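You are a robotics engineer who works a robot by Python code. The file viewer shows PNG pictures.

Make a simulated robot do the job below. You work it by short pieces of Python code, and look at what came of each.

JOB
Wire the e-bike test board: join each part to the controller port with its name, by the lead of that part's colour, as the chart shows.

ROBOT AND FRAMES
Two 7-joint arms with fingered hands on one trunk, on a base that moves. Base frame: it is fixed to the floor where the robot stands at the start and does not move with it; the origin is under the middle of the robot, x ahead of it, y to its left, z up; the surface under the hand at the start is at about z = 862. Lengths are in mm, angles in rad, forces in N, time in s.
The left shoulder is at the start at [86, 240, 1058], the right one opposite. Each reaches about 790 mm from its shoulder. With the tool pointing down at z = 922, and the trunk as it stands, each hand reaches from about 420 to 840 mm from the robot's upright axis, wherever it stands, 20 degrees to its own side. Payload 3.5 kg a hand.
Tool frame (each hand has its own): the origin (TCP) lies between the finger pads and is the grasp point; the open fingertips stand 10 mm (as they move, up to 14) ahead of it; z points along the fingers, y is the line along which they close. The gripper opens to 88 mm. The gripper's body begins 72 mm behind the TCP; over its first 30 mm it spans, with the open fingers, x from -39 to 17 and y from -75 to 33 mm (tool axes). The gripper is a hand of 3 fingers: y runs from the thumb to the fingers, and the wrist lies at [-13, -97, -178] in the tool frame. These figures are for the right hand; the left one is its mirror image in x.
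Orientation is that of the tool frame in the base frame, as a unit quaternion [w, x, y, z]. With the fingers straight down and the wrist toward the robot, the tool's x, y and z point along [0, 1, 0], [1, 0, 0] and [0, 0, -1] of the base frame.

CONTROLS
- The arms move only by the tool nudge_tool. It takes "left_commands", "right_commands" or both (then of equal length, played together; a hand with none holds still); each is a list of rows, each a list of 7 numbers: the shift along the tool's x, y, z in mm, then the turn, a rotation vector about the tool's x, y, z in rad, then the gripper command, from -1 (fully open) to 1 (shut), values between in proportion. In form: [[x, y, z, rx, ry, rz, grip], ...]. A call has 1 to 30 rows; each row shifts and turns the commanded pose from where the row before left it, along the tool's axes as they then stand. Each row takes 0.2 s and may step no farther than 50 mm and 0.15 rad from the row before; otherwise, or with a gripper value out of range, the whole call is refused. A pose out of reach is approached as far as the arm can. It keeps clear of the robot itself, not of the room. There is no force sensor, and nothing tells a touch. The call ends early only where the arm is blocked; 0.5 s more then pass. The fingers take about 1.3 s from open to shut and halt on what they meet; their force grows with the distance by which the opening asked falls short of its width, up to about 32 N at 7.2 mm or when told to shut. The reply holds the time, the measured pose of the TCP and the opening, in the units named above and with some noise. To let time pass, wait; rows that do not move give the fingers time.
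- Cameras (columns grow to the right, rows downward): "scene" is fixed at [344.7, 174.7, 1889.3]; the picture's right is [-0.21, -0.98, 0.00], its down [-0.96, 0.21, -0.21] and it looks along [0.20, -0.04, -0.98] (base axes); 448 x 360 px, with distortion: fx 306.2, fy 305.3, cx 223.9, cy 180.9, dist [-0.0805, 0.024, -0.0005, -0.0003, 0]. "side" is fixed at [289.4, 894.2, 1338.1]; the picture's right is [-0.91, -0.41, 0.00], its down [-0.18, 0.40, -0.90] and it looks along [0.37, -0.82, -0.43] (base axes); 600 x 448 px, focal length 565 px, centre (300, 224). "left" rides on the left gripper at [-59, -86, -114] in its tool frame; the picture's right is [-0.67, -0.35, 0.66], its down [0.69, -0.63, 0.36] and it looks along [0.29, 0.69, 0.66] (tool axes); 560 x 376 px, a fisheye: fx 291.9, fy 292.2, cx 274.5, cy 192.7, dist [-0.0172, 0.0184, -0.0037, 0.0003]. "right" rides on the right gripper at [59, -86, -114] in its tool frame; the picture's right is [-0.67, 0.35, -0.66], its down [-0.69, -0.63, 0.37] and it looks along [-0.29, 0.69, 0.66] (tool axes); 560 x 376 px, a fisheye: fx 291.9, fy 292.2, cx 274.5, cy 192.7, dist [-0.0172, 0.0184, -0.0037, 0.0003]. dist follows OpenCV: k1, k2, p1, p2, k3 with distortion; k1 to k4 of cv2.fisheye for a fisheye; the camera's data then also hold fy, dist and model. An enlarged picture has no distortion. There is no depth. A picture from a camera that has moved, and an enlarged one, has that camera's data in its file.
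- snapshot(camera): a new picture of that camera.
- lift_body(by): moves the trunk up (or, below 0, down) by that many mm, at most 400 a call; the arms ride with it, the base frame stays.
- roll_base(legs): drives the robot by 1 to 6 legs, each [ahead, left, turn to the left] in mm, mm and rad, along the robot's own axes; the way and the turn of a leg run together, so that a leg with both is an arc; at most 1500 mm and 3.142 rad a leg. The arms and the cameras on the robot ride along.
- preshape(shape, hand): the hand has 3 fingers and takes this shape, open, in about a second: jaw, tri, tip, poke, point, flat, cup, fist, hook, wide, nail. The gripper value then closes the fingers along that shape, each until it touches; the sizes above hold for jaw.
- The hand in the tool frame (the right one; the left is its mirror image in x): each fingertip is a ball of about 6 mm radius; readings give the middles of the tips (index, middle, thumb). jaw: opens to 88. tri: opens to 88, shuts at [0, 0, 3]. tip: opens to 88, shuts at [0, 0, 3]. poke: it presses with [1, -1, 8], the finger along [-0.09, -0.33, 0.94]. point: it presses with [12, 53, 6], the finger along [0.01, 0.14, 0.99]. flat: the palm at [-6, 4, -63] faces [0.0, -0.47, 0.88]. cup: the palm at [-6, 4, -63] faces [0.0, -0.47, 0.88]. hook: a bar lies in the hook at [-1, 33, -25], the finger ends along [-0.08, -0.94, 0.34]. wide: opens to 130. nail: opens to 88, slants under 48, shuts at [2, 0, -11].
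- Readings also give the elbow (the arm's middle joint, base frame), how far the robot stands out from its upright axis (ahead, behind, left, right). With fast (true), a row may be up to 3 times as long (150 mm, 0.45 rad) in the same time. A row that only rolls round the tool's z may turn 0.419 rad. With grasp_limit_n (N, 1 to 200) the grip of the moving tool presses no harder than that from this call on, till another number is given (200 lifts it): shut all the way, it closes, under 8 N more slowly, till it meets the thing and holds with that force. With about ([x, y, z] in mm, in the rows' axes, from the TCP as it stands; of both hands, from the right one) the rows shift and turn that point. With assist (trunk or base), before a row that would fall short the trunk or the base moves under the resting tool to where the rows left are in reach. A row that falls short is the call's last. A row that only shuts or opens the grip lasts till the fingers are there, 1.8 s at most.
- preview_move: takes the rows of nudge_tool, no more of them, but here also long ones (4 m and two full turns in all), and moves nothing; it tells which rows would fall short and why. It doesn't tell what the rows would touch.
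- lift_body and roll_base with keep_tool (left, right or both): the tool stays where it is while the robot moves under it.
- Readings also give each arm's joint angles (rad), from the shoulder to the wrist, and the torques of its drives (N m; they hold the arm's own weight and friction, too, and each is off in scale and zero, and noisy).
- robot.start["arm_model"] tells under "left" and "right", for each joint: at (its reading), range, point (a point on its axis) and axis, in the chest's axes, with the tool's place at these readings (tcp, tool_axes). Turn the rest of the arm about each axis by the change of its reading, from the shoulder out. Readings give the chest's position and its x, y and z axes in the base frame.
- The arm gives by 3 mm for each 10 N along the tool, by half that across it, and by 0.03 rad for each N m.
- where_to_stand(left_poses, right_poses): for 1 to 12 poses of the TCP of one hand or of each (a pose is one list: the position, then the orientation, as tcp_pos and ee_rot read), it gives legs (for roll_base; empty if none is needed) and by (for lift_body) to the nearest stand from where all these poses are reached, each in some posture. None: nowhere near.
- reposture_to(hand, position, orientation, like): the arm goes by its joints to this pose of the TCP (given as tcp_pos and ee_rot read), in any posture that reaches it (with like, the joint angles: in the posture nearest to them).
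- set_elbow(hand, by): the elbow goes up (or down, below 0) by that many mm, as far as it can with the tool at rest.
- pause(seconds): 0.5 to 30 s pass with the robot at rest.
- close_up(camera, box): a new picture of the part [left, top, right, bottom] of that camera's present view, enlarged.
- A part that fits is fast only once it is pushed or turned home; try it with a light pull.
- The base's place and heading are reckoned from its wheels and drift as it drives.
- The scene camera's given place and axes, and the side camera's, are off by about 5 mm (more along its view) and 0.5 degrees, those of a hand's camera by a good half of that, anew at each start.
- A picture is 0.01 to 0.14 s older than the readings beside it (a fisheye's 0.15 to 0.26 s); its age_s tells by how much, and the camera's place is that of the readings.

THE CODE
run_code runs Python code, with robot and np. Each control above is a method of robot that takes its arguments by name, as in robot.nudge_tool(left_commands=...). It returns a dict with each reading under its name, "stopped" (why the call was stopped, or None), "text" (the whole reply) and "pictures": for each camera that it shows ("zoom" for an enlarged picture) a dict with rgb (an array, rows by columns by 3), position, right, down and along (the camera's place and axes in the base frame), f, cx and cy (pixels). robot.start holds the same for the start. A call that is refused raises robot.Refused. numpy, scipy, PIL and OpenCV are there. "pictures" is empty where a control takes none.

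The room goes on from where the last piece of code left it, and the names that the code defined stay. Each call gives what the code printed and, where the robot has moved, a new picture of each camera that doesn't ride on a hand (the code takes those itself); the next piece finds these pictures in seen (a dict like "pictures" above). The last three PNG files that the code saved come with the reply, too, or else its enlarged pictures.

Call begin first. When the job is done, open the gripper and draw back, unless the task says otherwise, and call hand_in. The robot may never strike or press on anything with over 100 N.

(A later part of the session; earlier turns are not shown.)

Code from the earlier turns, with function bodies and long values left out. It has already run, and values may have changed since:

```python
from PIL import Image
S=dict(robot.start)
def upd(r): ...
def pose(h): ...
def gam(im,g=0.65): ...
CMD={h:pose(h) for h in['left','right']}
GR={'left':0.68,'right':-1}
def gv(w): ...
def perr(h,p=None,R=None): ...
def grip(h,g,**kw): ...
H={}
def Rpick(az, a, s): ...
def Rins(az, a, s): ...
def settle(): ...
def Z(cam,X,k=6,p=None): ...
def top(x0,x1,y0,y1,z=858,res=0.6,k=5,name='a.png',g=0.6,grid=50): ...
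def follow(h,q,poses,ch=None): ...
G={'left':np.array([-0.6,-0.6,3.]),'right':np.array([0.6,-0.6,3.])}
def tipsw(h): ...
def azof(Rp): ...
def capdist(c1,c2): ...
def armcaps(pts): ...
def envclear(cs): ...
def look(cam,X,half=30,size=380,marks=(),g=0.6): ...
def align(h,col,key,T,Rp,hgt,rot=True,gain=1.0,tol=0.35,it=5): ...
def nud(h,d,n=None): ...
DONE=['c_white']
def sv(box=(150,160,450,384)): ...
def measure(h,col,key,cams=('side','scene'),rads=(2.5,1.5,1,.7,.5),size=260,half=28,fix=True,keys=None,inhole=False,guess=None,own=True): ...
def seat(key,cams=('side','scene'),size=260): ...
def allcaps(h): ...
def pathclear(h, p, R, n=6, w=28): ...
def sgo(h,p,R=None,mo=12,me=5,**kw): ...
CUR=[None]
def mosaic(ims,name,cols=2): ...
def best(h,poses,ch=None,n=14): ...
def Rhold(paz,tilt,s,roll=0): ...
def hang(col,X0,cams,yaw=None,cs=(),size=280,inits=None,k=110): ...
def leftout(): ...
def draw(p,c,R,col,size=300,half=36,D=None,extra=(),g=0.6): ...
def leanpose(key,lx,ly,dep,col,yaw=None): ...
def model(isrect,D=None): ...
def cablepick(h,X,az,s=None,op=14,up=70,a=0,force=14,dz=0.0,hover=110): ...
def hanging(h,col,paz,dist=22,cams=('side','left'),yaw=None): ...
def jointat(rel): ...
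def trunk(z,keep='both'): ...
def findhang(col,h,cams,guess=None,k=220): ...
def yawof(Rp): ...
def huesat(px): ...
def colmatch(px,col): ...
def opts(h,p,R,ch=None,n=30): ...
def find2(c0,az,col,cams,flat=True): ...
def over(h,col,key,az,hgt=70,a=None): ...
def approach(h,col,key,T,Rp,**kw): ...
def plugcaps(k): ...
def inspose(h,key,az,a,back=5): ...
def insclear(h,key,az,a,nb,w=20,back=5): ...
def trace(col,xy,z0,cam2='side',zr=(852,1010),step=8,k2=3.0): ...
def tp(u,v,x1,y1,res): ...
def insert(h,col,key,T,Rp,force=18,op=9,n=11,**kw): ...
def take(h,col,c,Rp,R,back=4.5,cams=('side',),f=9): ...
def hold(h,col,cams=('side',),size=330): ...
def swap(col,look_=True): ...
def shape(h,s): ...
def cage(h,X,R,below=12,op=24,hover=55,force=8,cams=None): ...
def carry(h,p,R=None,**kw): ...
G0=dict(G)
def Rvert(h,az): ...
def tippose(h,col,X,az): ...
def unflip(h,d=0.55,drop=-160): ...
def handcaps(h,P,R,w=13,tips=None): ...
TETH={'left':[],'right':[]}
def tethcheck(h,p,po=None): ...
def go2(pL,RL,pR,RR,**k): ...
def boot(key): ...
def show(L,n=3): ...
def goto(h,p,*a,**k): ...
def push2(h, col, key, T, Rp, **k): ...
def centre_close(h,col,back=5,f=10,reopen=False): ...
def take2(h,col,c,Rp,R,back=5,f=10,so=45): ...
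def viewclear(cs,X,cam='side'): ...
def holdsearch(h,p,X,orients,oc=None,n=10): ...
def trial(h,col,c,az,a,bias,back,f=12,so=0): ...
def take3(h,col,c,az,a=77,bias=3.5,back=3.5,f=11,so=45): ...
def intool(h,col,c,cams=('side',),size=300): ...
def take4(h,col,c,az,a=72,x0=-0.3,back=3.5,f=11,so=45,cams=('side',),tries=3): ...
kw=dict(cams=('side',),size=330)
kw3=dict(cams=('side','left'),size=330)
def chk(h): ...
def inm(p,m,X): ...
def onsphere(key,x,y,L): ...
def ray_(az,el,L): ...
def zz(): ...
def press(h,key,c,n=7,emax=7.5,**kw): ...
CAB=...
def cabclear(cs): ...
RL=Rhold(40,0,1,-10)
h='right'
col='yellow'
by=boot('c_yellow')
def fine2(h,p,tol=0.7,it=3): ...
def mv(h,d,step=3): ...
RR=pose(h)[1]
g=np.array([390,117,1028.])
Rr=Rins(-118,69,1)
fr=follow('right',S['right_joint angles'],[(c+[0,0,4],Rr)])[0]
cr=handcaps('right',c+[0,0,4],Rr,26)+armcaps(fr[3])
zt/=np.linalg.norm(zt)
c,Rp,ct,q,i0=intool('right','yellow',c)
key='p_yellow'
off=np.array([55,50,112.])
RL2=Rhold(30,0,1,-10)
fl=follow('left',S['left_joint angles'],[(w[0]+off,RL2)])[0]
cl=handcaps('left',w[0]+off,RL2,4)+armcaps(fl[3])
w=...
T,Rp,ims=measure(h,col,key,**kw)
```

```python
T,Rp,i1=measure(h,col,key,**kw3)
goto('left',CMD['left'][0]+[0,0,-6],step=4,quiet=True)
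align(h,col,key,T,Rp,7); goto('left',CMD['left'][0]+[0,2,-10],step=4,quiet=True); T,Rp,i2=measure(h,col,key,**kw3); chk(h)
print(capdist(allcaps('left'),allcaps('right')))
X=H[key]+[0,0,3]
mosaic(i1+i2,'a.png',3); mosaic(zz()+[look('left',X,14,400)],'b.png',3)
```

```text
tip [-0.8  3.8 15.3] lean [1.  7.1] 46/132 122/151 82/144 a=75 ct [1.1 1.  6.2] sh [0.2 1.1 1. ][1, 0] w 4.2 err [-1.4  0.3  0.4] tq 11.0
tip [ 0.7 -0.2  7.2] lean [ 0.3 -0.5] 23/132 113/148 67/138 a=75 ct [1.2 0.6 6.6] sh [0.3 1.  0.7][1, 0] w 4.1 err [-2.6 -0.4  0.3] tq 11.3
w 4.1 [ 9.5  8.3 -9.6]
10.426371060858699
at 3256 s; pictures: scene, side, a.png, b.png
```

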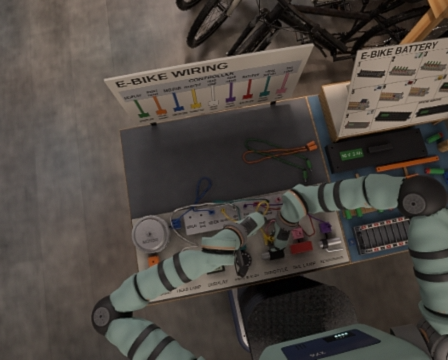

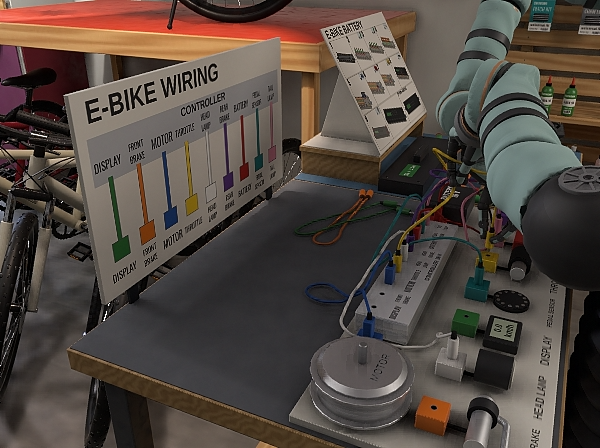

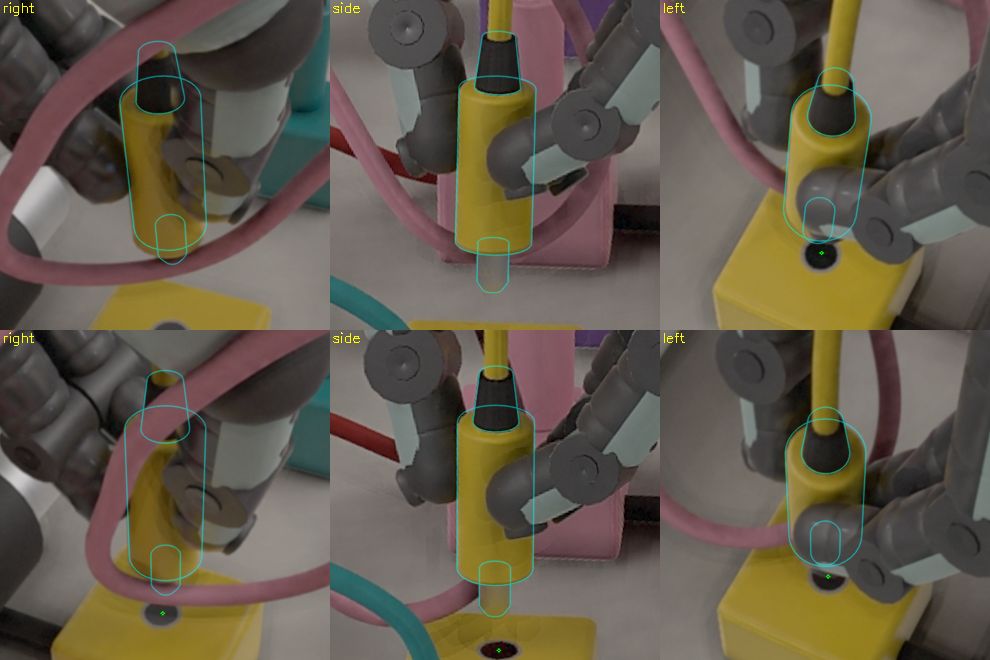

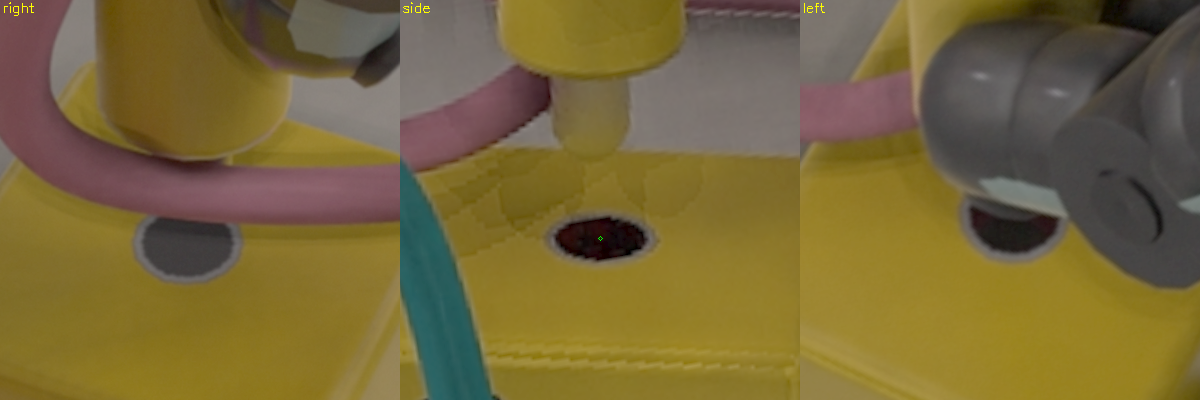

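```python
P0=CMD[h][0].copy()
goto('left',CMD['left'][0]+[0,22,0],step=5,quiet=True)
mv(h,[0,26,0],4); i0=look('side',H[key]+[0,10,20],40,400); j0=look(h,H[key]+[0,10,20],40,400)
mv(h,[-0.6,0,-4.2],2); mv(h,[0,-26,0],2); chk(h)
T,Rp,i2=measure(h,col,key,**kw3)
mosaic([i0,j0]+zz(),'a.png',4); mosaic(i2,'b.png',3)
```

```text
w 4.1 [ 7.6  8.3 -9.6]
tip [0.8 0.5 3.8] lean [0.4 0.4] 44/132 110/147 66/136 a=75 ct [1.3 2.2 6.3] sh [ 0.6 -0.3 -0.8][0, 0] w 4.1 err [-0.7  0.8  2.2] tq 11.2
at 3264 s; pictures: scene, side, a.png, b.png
```

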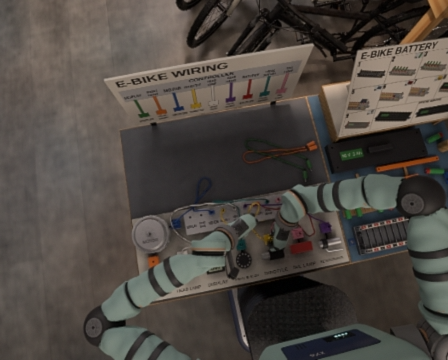

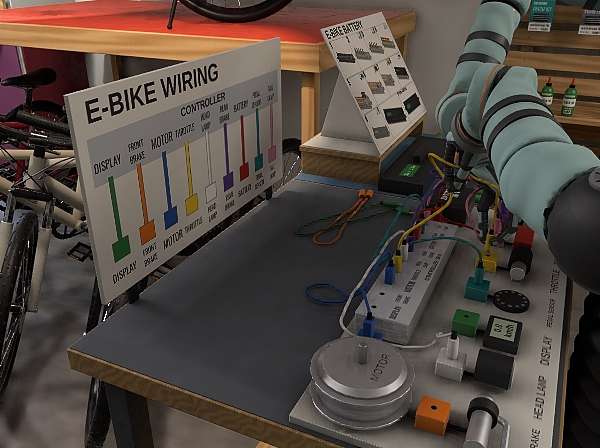

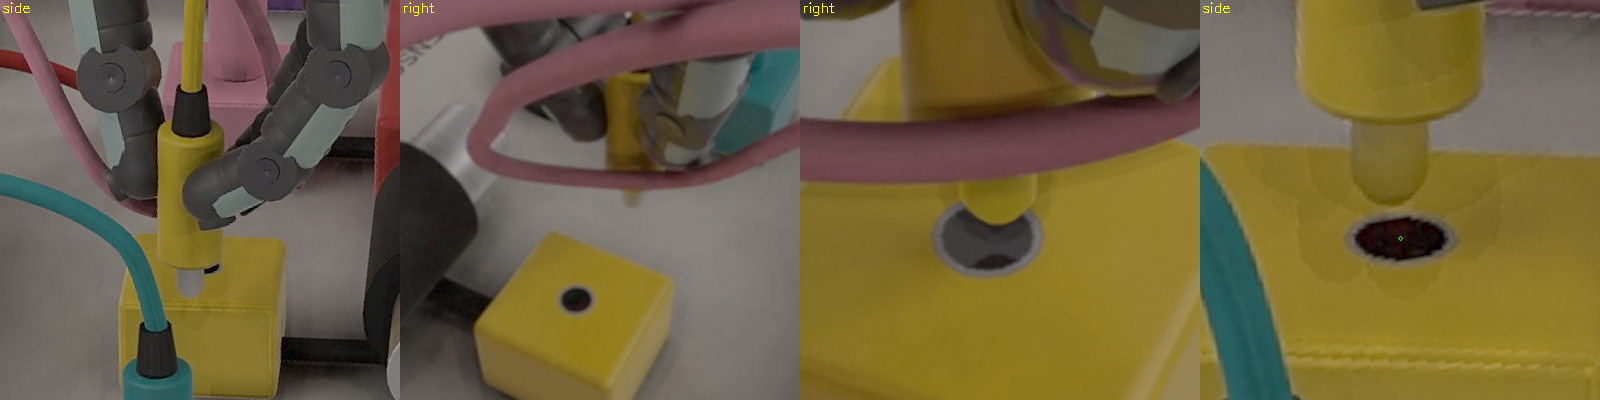

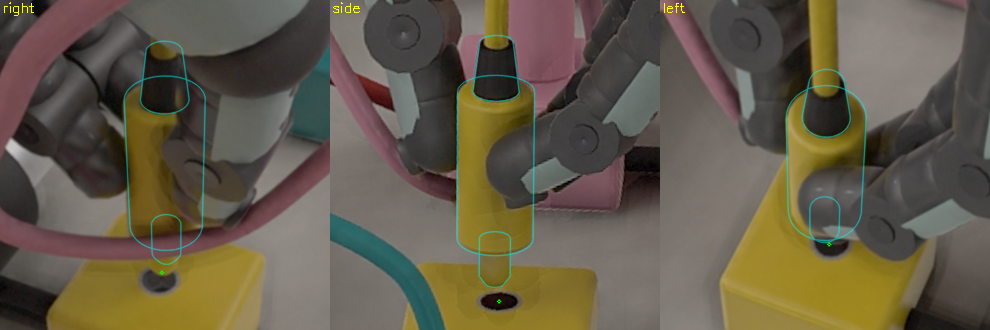

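```python
goto('left',CMD['left'][0]+[0,0,-14],step=4,quiet=True); print(np.linalg.norm(pose('left')[0]-pose('right')[0]),capdist(allcaps('left'),allcaps('right')))
nud(h,[-0.7,0,-2.0]); T,Rp,i1=measure(h,col,key,**kw3)
P,R=pose(h); pc=pathclear(h,P-32*R[:,2]+[0,0,48],R); print(pc); assert pc[0]>6
TETH['right']=[]
ok,T,Rp,ims=insert(h,col,key,T,Rp,force=12,**kw3)
mosaic(i1+ims,'a.png',3)
```

```text
129.20483737074247 33.45713963858418
tip [ 0.4 -1.4  0.3] lean [0.4 0.9] 43/132 106/148 74/139 a=76 ct [0.5 0.5 5.4] sh [ 0.1 -1.  -1.4][0, 0] w 4.1 err [-1.6 -0.5  0.2] tq 11.4
(36.3, 19.3)
tip [-0.  -1.4 -1.4] lean [-0.9 -0.2] 40/133 102/148 76/136 a=74 ct [1.1 0.4 5. ] sh [-0.2 -1.3 -1.6][0, 0] w 4.2 err [-0.8 -0.1  0.7] tq 11.1
tip [-0.1 -0.  -1.3] lean [ 0.8 -1.8] 32/135 88/148 73/134 a=74 ct [2.1 0.6 4.8] sh [ 0.2  0.1 -0.2][] w 3.9 err [-1.2  1.1  1.8] tq 10.6
tip [-0.  -0.1 -3. ] lean [ 0.  -2.7] 36/135 81/146 70/134 a=72 ct [0.3 2.7 5.3] sh [ 0.9  0.1 -0.5][] w 3.0 err [-0.6 -1.   2.8] tq 10.1
tip [ 0.  -0.1 -3.7] lean [-0.6 -2.8] 33/136 79/145 70/134 a=72 ct [-0.2  0.6  4.4] sh [ 0.2 -0.5 -0.8][] w 3.3 err [-1.8  0.4  3.6] tq 9.6
tip [-0.  -0.1 -4.7] lean [-0.2 -1.4] 34/134 81/148 70/135 a=73 ct [0.2 3.  3.9] sh [ 1.  -0.3 -1. ][] w 3.3 err [-0.3 -0.3  4.8] tq 8.9
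tip [ 0.  -0.1 -7.8] lean [ 0.9 -0.7] 35/136 73/148 72/135 a=75 ct [-0.   1.7  3.6] sh [ 0.8 -0.3 -0.9][] w 3.3 err [-1.7  0.1  3.4] tq 9.1
tip [ 0.  0. -9.] lean [0.7 0.5] 35/131 76/147 74/136 a=76 ct [0.1 2.6 4. ] sh [ 1.2  0.6 -0.1][] w 3.4 err [-1.4 -1.3  4.2] tq 8.7
depth 9.0 of 8.5
pull test: tip [ 0.   0.1 -9. ] lean [0.3 1. ] 33/133 71/147 68/137 a=76 ct [0.6 2.3 7. ] sh [-0.1 -0.6 -0.7][] w 1.0 err [-0.3 -0.   0.3] tq 13.1
ok True ['c_white', 'c_blue', 'p_blue', 'p_white', 'c_red', 'p_red', 'c_teal', 'p_teal', 'c_purple', 'p_purple', 'c_pink', 'p_pink', 'c_yellow', 'p_yellow']
at 3287 s; pictures: scene, side, a.png
```

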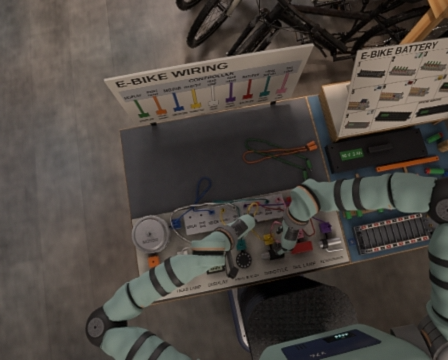

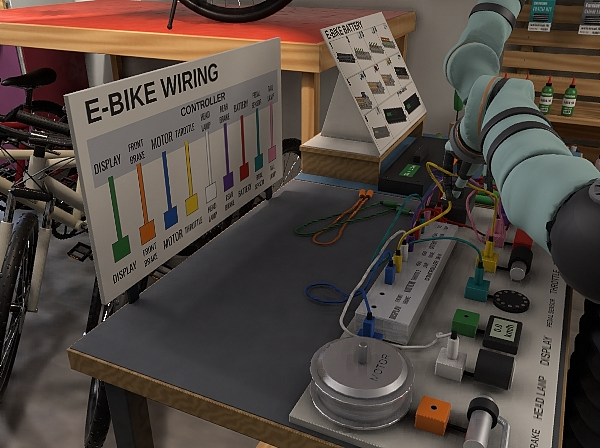

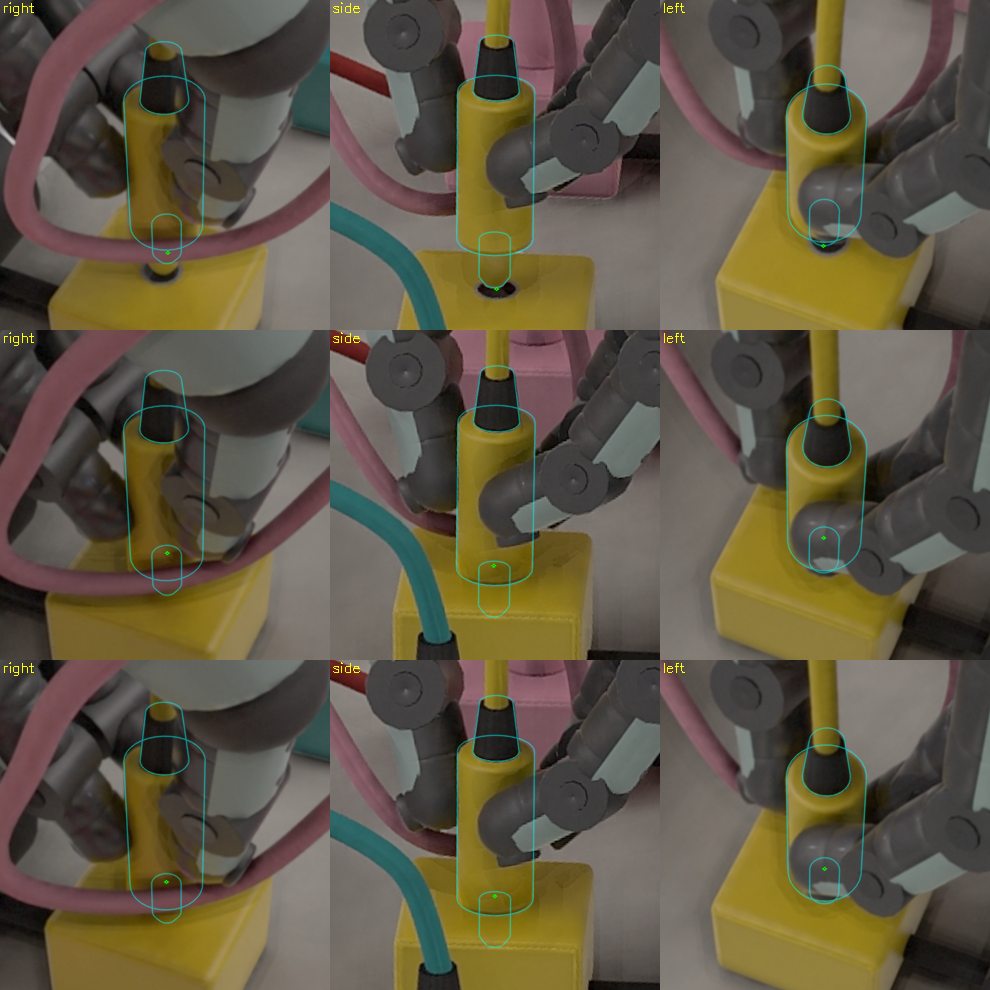

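```python
CUR[0]=None; TETH['left']=[(boot('p_yellow'),130),(by,245)]
P=pose('right')[0]; i0=look('right',P,60,450); grip('right',gv(40)); mv('right',[-5,-5,30],6); i1=look('right',P,70,450)
PL=pose('left')[0]
mosaic([i0,i1,look('side',PL,90,450),look('right',PL,90,450)],'a.png',4); print(PL,P)
```

```text
[ 390.2   95.5 1011.3] [332.3  16.5 993.5]
at 3290 s; pictures: scene, side, a.png
```

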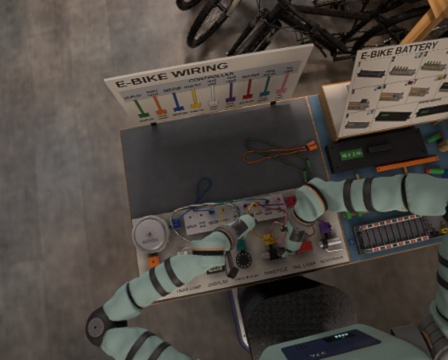

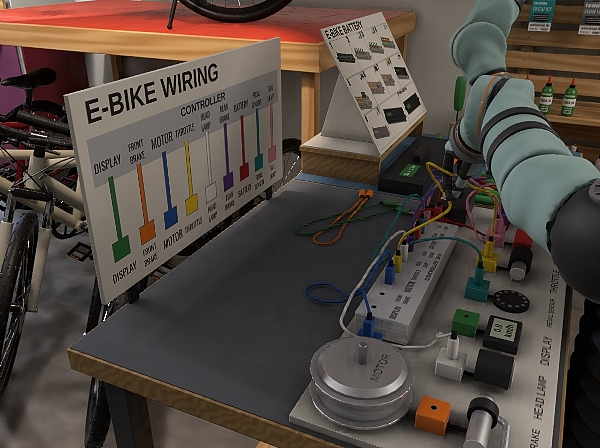

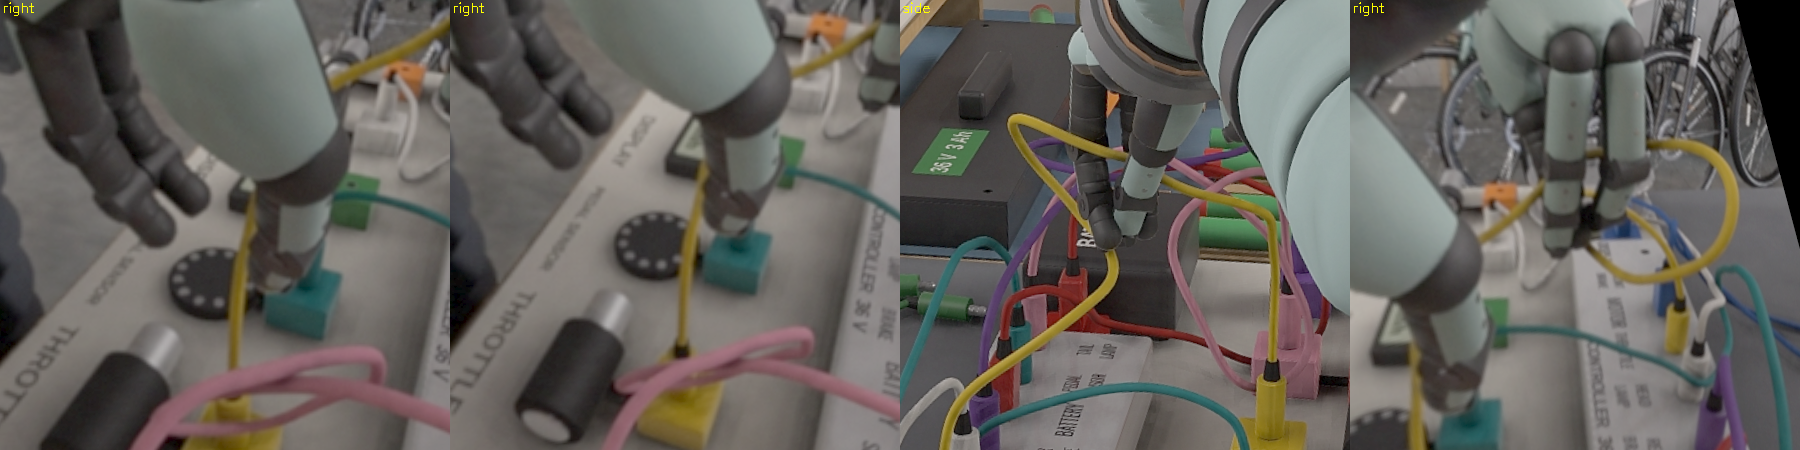

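```python
print(sgo('right',[350,-90,1110],step=15)); TETH['left']=[]
P,R=CMD['left']; ims=[]
g0=gv(0)
rows=[]
for o in(8,16,24,32,40,48,56,64): rows.append([0,-4.2,0,0,0,0,gv(o)])
upd(robot.nudge_tool(left_commands=rows)); GR['left']=gv(64); CMD['left']=(P-R[:,1]*33.6,R); upd(robot.pause(seconds=1)); print(perr('left'),S['left_grip_width'])
ims.append(look('side',PL,90,450))
for d in[(0,0,20),(0,0,25)]:
    mv('left',d,4); ims.append(look('side',PL,90,450))
mosaic(ims+[look('right',PL,90,450)],'a.png',4)
```

```text
(76.4, 91.2)
(array([ 1.29, -2.27,  1.37]), array([-0.01, -0.  ,  0.01])) 65.3
at 3300 s; pictures: scene, side, a.png
```

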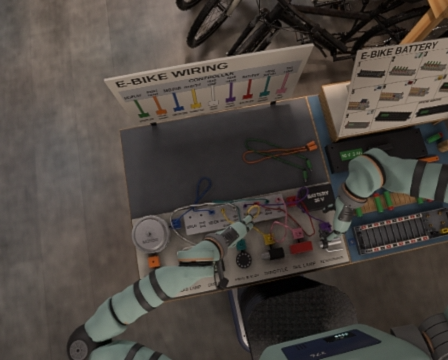

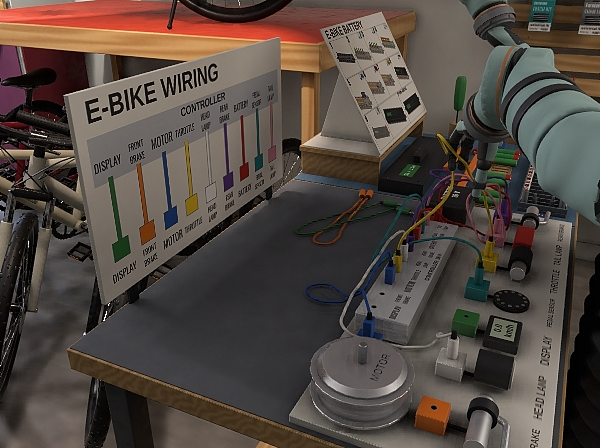

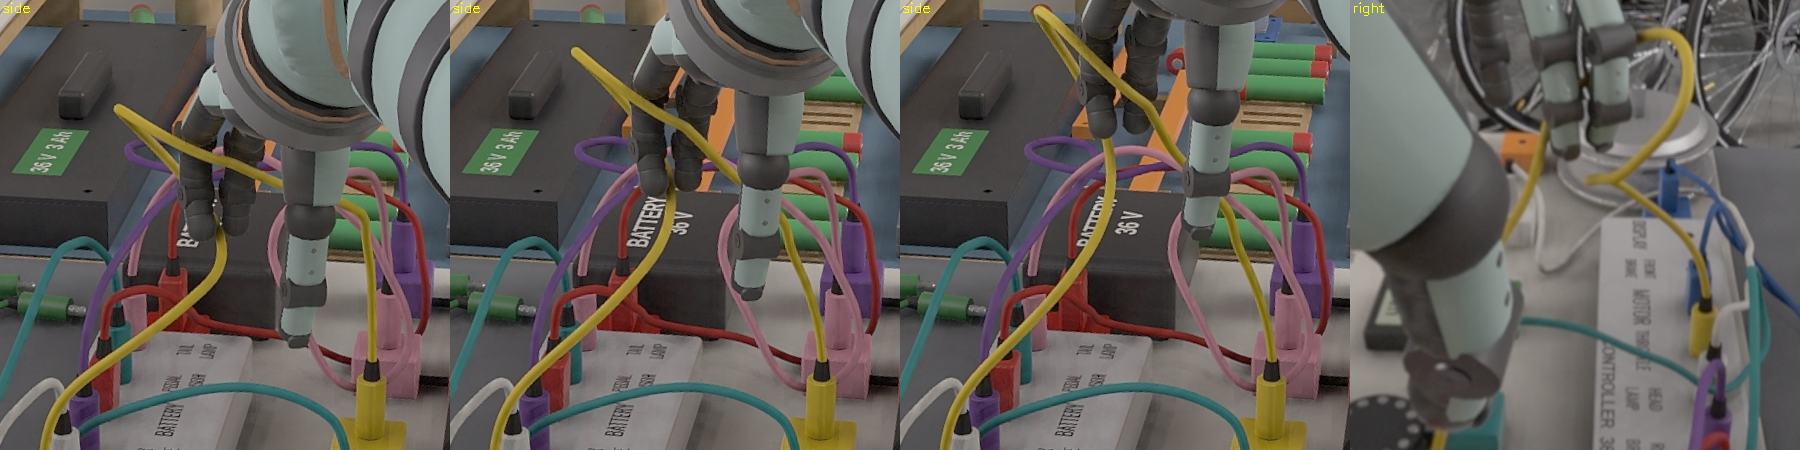

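```python
ims=[]
for d in[np.array([0,0,-30.]),R[:,1]*22*[1,1,0],R[:,1]*8*[1,1,0]+[-5,-5,22],np.array([-3,-3,20.])]:
    mv('left',d,4); ims.append(look('side',PL,90,450))
mosaic(ims,'a.png',4); Image.fromarray(look('right',PL,90,450)).save('b.png')
```

```text
at 3309 s; pictures: scene, side, a.png, b.png
```

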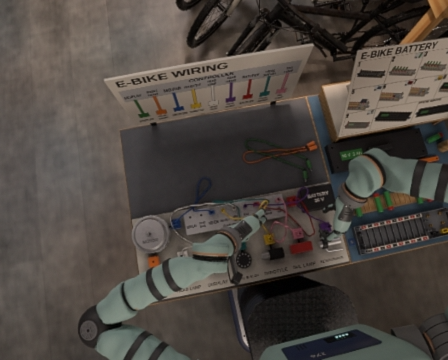

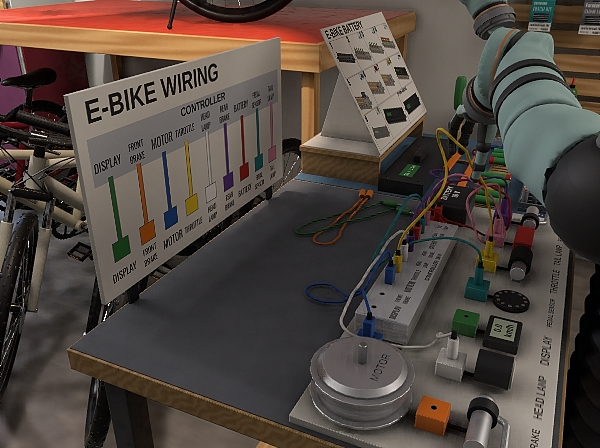

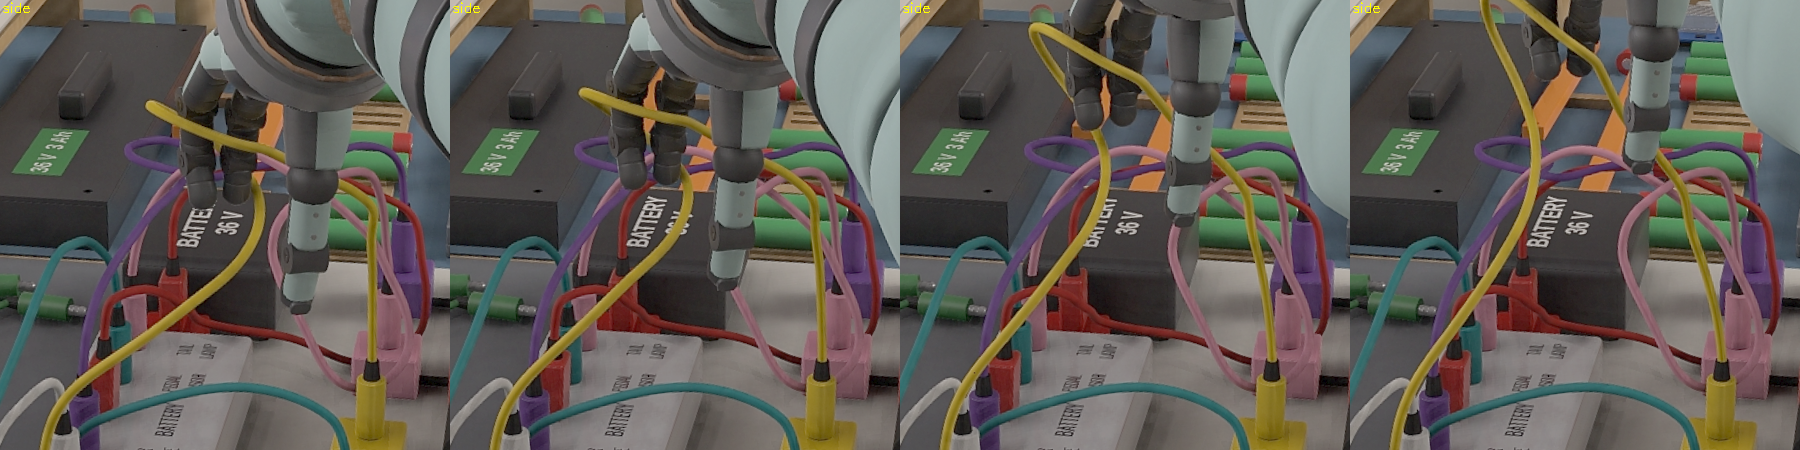

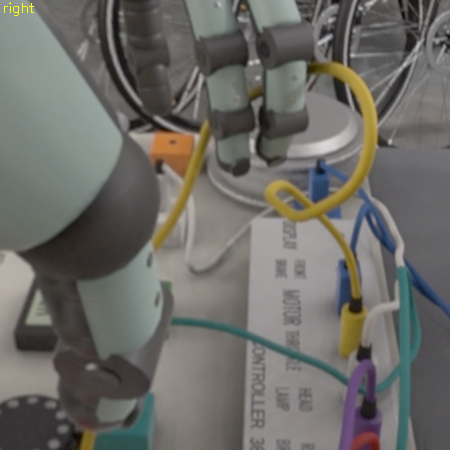

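```python
P,R=CMD['left']; ft=tipsw('left')[:2].mean(0); print(P,ft)
mv('left',[0,0,-15],4); ft=ft-[0,0,15]
R2=Rhold(30,0,1,-38); P2=ft-R2@np.array([0,50,2]); fl=follow('left',S['left_joint angles'],[(P2,R2)])[0]; cl=handcaps('left',P2,R2,88)+armcaps(fl[3]); print(P2,round(fl[0],2),fl[3][3].round(0),cabclear(cl),envclear(cl))
grip('left',-1); print(sgo('left',P2,R2,step=5,astep=0.06)); upd(robot.pause(seconds=1.5)); ims=[look('side',PL,100,450),look('right',PL,90,450)]
mv('left',-R2[:,0]*25+[0,0,8],4); upd(robot.pause(seconds=1)); ims+=[look('side',PL,100,450),look('right',PL,90,450)]
mosaic(ims,'a.png',4)
```

```text
[ 379.98   91.28 1060.33] [ 400.62   57.24 1065.83]
[ 380.3    92.43 1021.62] 0.15 [ 137.  498. 1105.] {'purple': 67, 'teal': 79, 'red': 166, 'pink': 83, 'tealx': 32, 'white': 95, 'blue': 117} 46.262278976704124
(134.4, 89.5)
at 3322 s; pictures: scene, side, a.png
```

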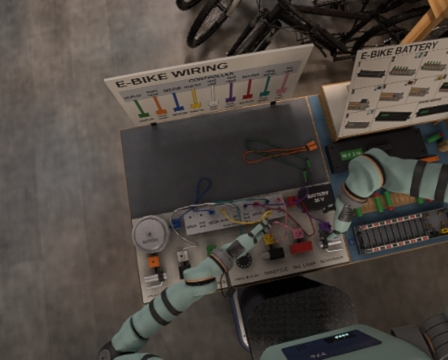

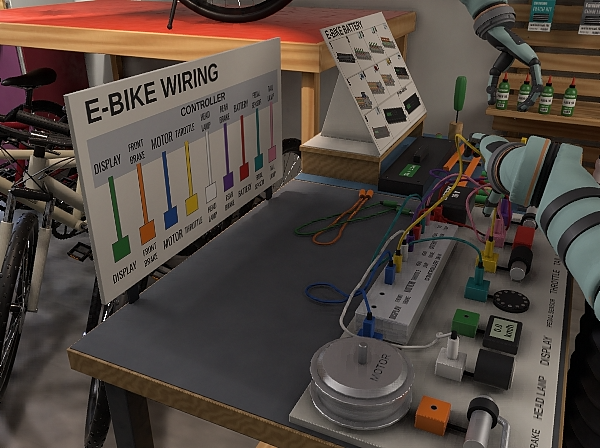

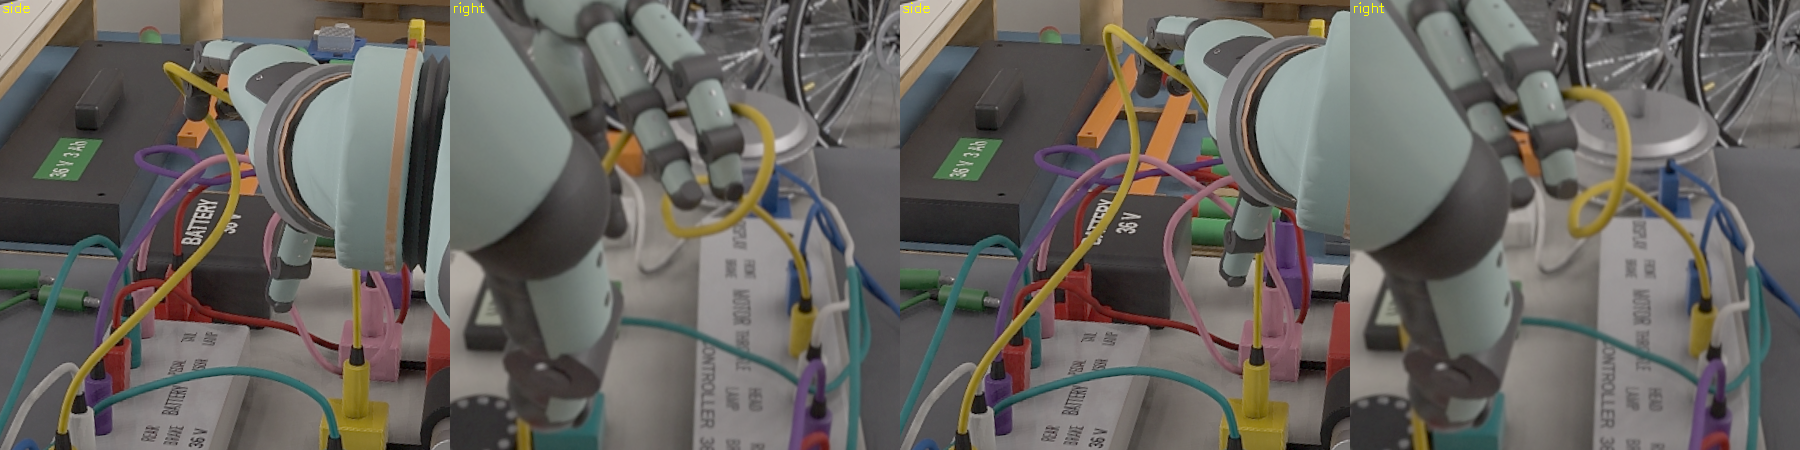

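```python
ft=tipsw('left')[:2].mean(0); P,R=pose('left'); X=ft-R[:,2]*22
mosaic([look('left',X,40,500),look('side',X,40,500),look('scene',X,50,500)],'a.png',3); print(ft,P,S['left_joint angles']); seat('p_yellow');seat('c_yellow');
```

```text
[ 379.38   44.41 1059.34] [ 359.    79.2 1031.9] [0.347, 1.073, -0.599, 2.417, 0.998, -0.497, 0.3]
p_yellow shoulder-hole [0.01 0.05 0.28] lean [ 0.6 -1.5] ['84/147', '11/94']
c_yellow shoulder-hole [0.07 0.05 0.29] lean [ 0.5 -0.5] ['81/137', '18/89']
at 3322 s; pictures: a.png
```

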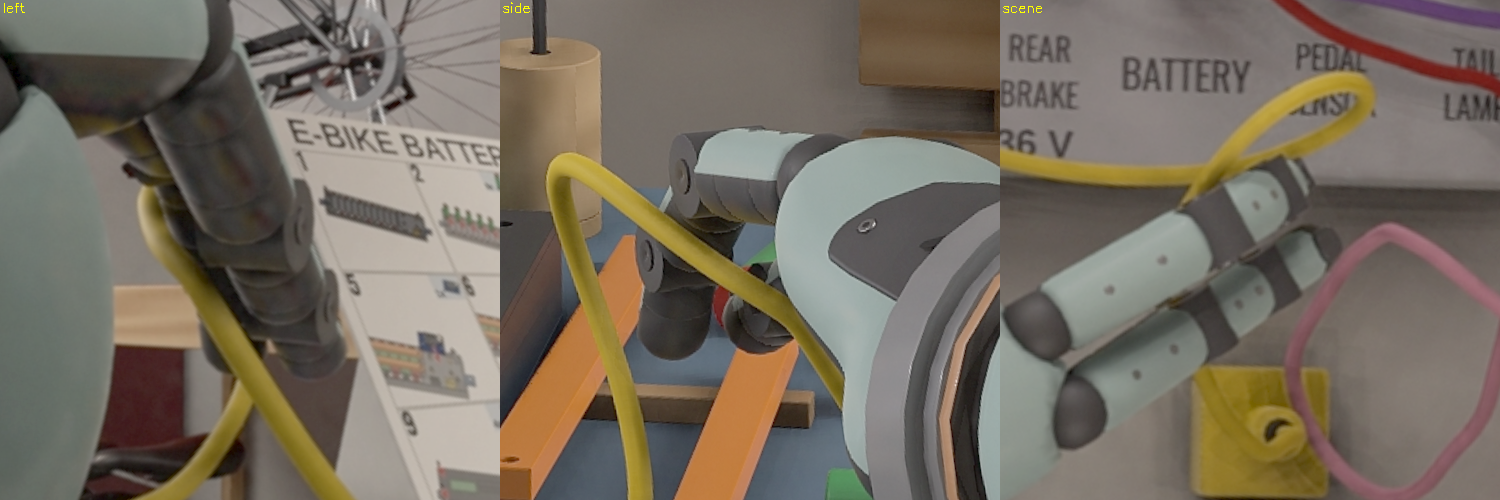

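```python
ims=[]
for d in[(0,-8,22),(3,-5,25),(8,0,30)]:
    mv('left',d,4); upd(robot.pause(seconds=0.7)); ims.append(look('side',PL+[0,0,20],110,450))
    if d[2]==25: seat('p_yellow')
mosaic(ims,'a.png',4)
```

```text
p_yellow shoulder-hole [ 0.01  0.03 -0.01] lean [ 0.5 -0.6] ['84/147', '18/94']
at 3331 s; pictures: scene, side, a.png
```

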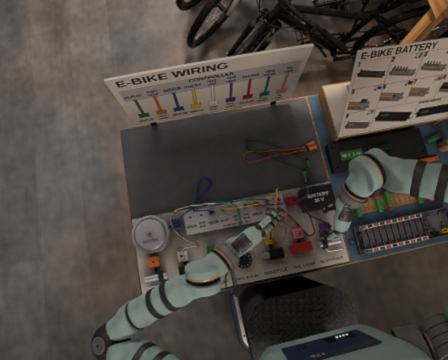

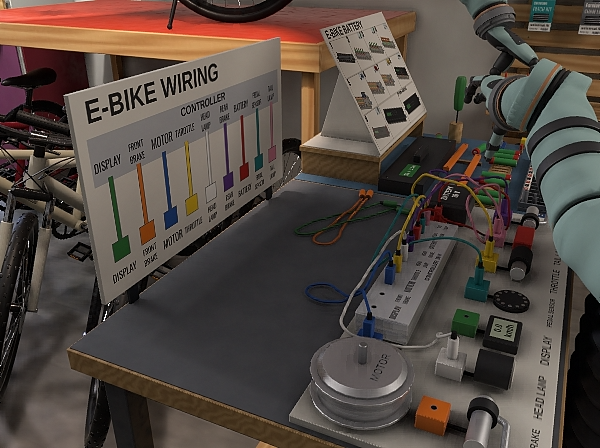

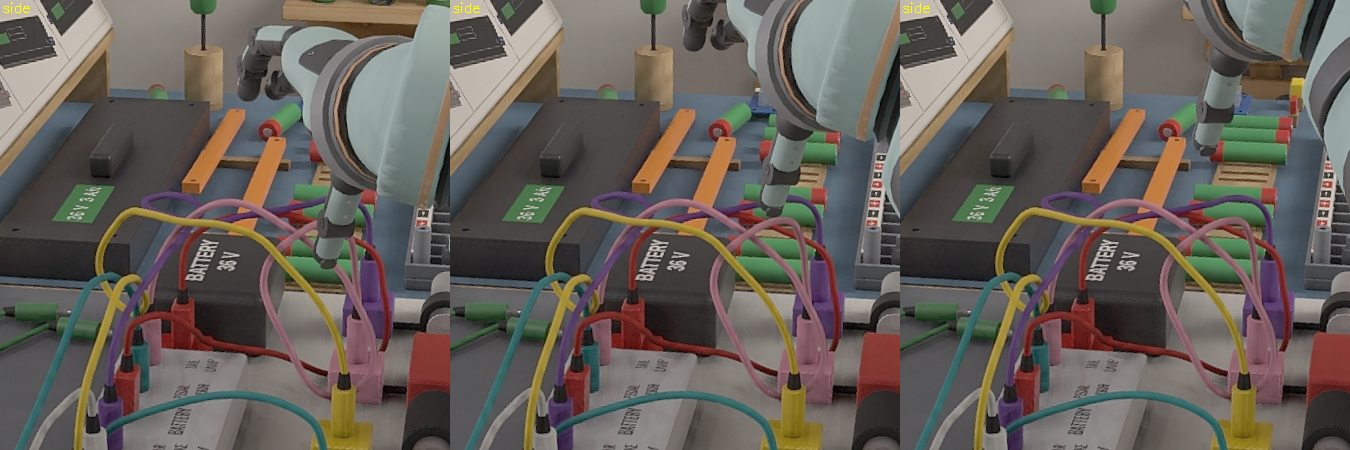

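```python
print(sgo('left',[430,180,1190],Rhold(40,0,1,-10),step=18)); print(sgo('left',[450,430,1230],Rhold(50,0,1,-10),step=25)); print(sgo('right',[340,-230,1150],step=20)); settle()
raw=top(260,720,-240,440,z=870,res=0.5,k=4)
Image.fromarray(gam(Z('side',np.array([420,250,900.]),k=2.4),0.55)).save('b.png')
for k in DONE: seat(k)
```

```text
(136.7, 180.2)
(274.1, 241.0)
(360.3, 171.3)
c_white shoulder-hole [ 0.   -0.03  0.16] lean [-1.9  1.6] ['69/140', '1/92']
c_blue shoulder-hole [-0.08  0.1   0.47] lean [-0.1 -1.9] ['95/143', '45/104']
p_blue shoulder-hole [-0.13 -0.03  0.39] lean [-0.2  2.1] ['85/145', '36/108']
p_white shoulder-hole [ 0.17 -0.03  0.67] lean [-2.2  0.9] ['106/142', '21/95']
c_red shoulder-hole [-0.36 -0.02  0.68] lean [2.3 0.6] ['78/149', '22/106']
p_red shoulder-hole [-0.02  0.01 -0.05] lean [-0.3  0.9] ['78/151', '18/113']
c_teal shoulder-hole [ 0.17  0.02 -0.29] lean [-0.   1.3] ['58/144', '8/97']
p_teal shoulder-hole [0.1  0.02 0.34] lean [-1.8 -0.2] ['86/144', '29/89']
c_purple shoulder-hole [ 0.04  0.01 -0.37] lean [0.1 1.5] ['81/142', '11/92']
p_purple shoulder-hole [-0.24 -0.01 -0.21] lean [-0.5  1. ] ['53/152', '25/111']
c_pink shoulder-hole [-0.03  0.04 -2.31] lean [-0.4  1.9] ['35/144', '23/101']
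p_pink shoulder-hole [ 0.07  0.01 -0.06] lean [0.2 0.7] ['58/150', '13/105']
c_yellow shoulder-hole [0.09 0.03 0.11] lean [ 0.4 -0. ] ['81/138', '11/89']
p_yellow shoulder-hole [ 0.01  0.03 -0.01] lean [ 0.5 -0.6] ['84/147', '19/94']
at 3339 s; pictures: scene, side, a.png, b.png
```

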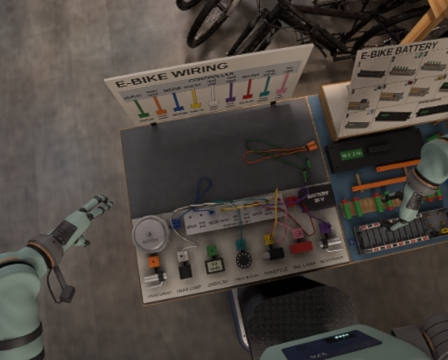

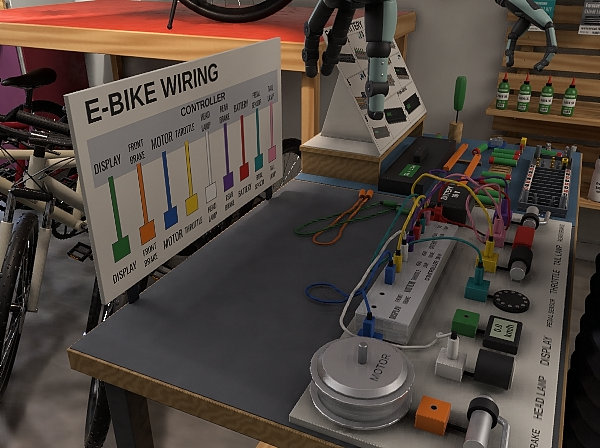

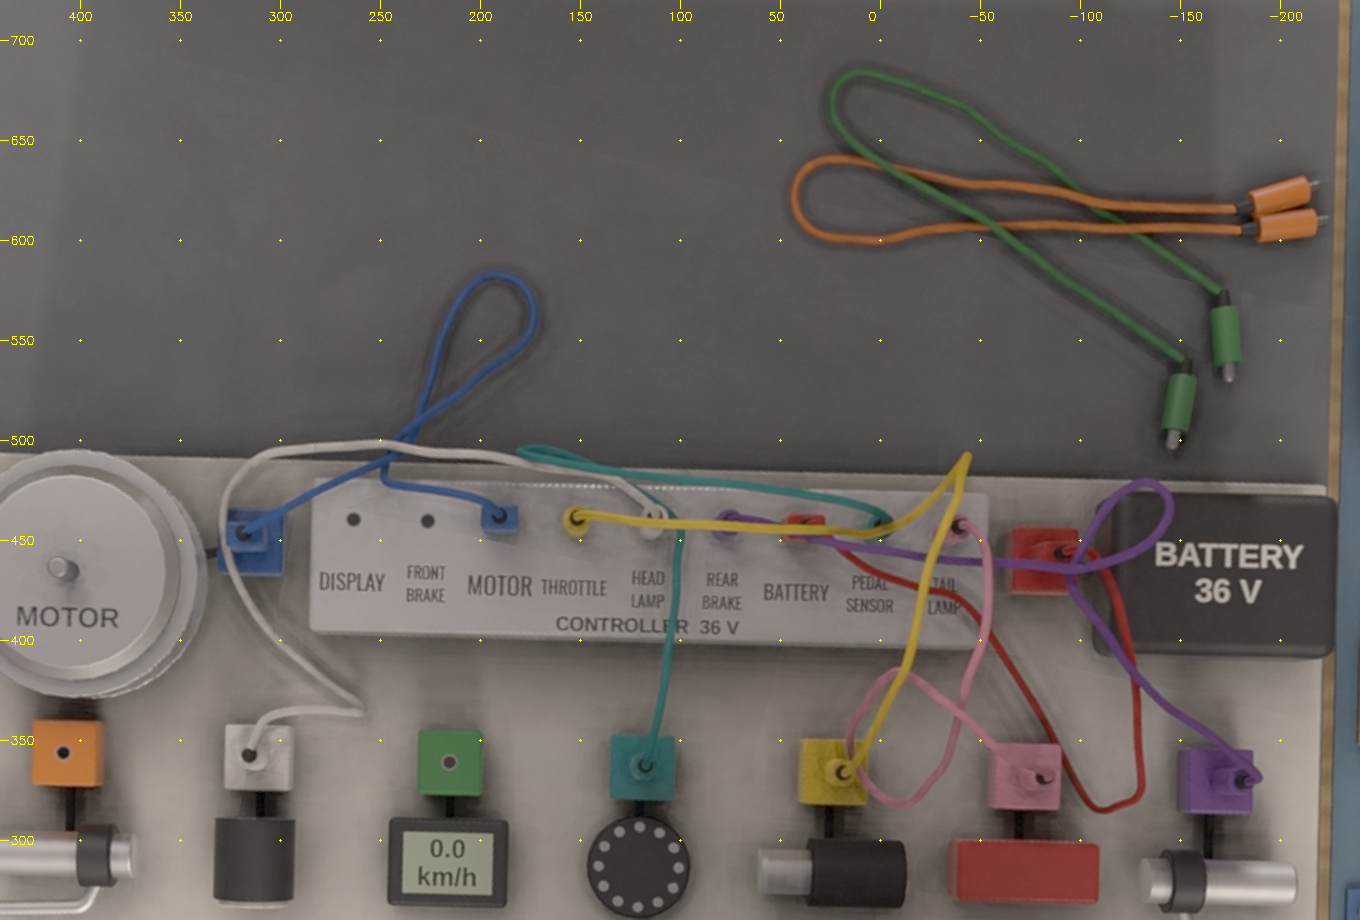

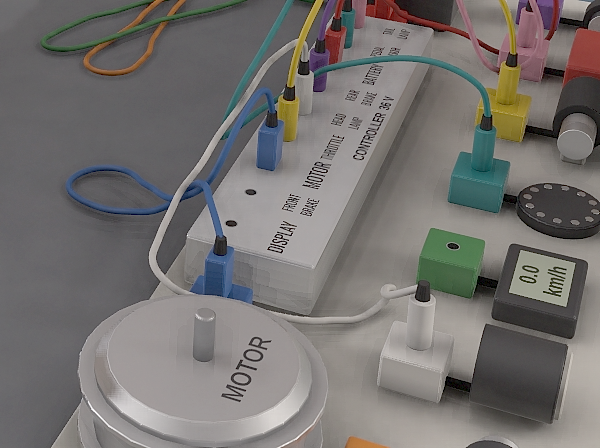

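```python
CAB['yellow']=[(454,152,933),(450,130,975),(443,60,985),(442,15,975),(465,-10,985),(470,-10,1010),(420,5,1010),(370,15,990),(334,24,921)]
h='right'; col='orange'; shape(h,'tip'); G[h]=G0[h].copy(); grip(h,gv(26))
c,Rp,ims=find2((611,-208),-85,col,('scene','side')); cF,RpF,i2=find2((628,-203),-73,col,('scene','side'))
mosaic(ims+i2,'a.png',4)
for a in(0,15):
    R=Rpick(azof(Rp),a,-1); m,Q=best(h,[(c+[0,0,200],R),(c,R),(np.array([575,-170,1010.]),Rpick(-105,-10,-1))]); print(a,m.round(2),Q.round(2))
print(S['right_joint angles'],S['chest position'])
```

```text
found orange [ 610.1 -207.8  857.2] az -82.2 pitch -0.1 roll 0.0 ['59/95', '41/56']
found orange [ 625.  -204.2  857.2] az -73.8 pitch 0.0 roll -0.0 ['60/93', '43/55']
0 [0.45 0.48 0.5 ] [[ 1.63  1.05 -1.6   1.51 -2.1   0.99 -2.55]
 [ 1.29  0.8  -1.64  1.25 -2.38  0.68 -2.27]
 [ 1.78  0.96 -1.92  1.71 -2.36  0.96 -1.62]]
15 [0.47 0.28 0.35] [[ 1.72  0.95 -1.69  1.53 -2.34  1.19 -2.53]
 [ 1.41  0.7  -1.84  1.27 -2.58  0.89 -2.16]
 [ 1.52  1.   -1.55  1.72 -2.51  1.19 -1.85]]
[2.234, 1.415, -2.135, 1.936, -0.976, 1.738, 0.281] [-8.6, 0.5, 1225.3]
at 3342 s; pictures: scene, side, a.png
```

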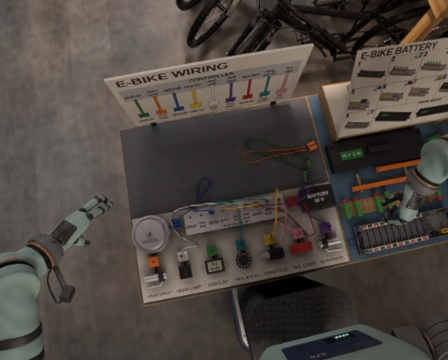

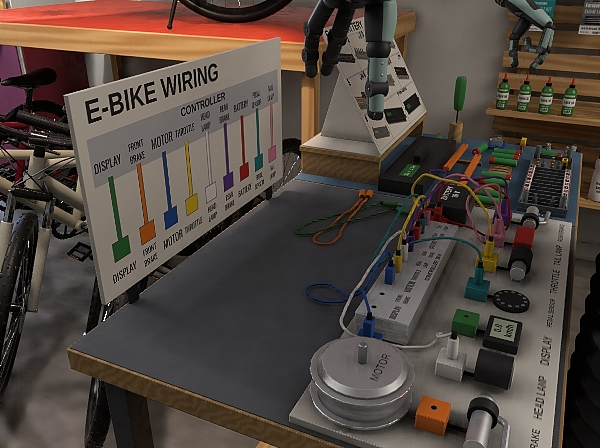

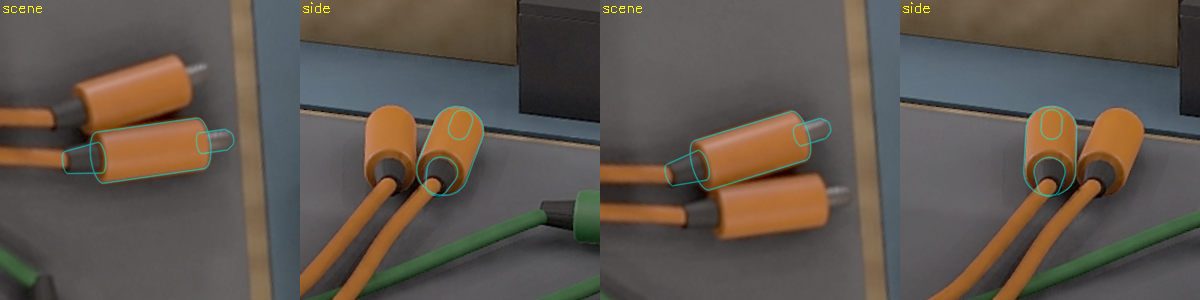

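```python
top(250,760,-330,480,res=0.8,k=3,name='a.png')
Image.fromarray(sv((50,100,550,448))).save('b.png')
```

```text
at 3342 s; pictures: a.png, b.png
```

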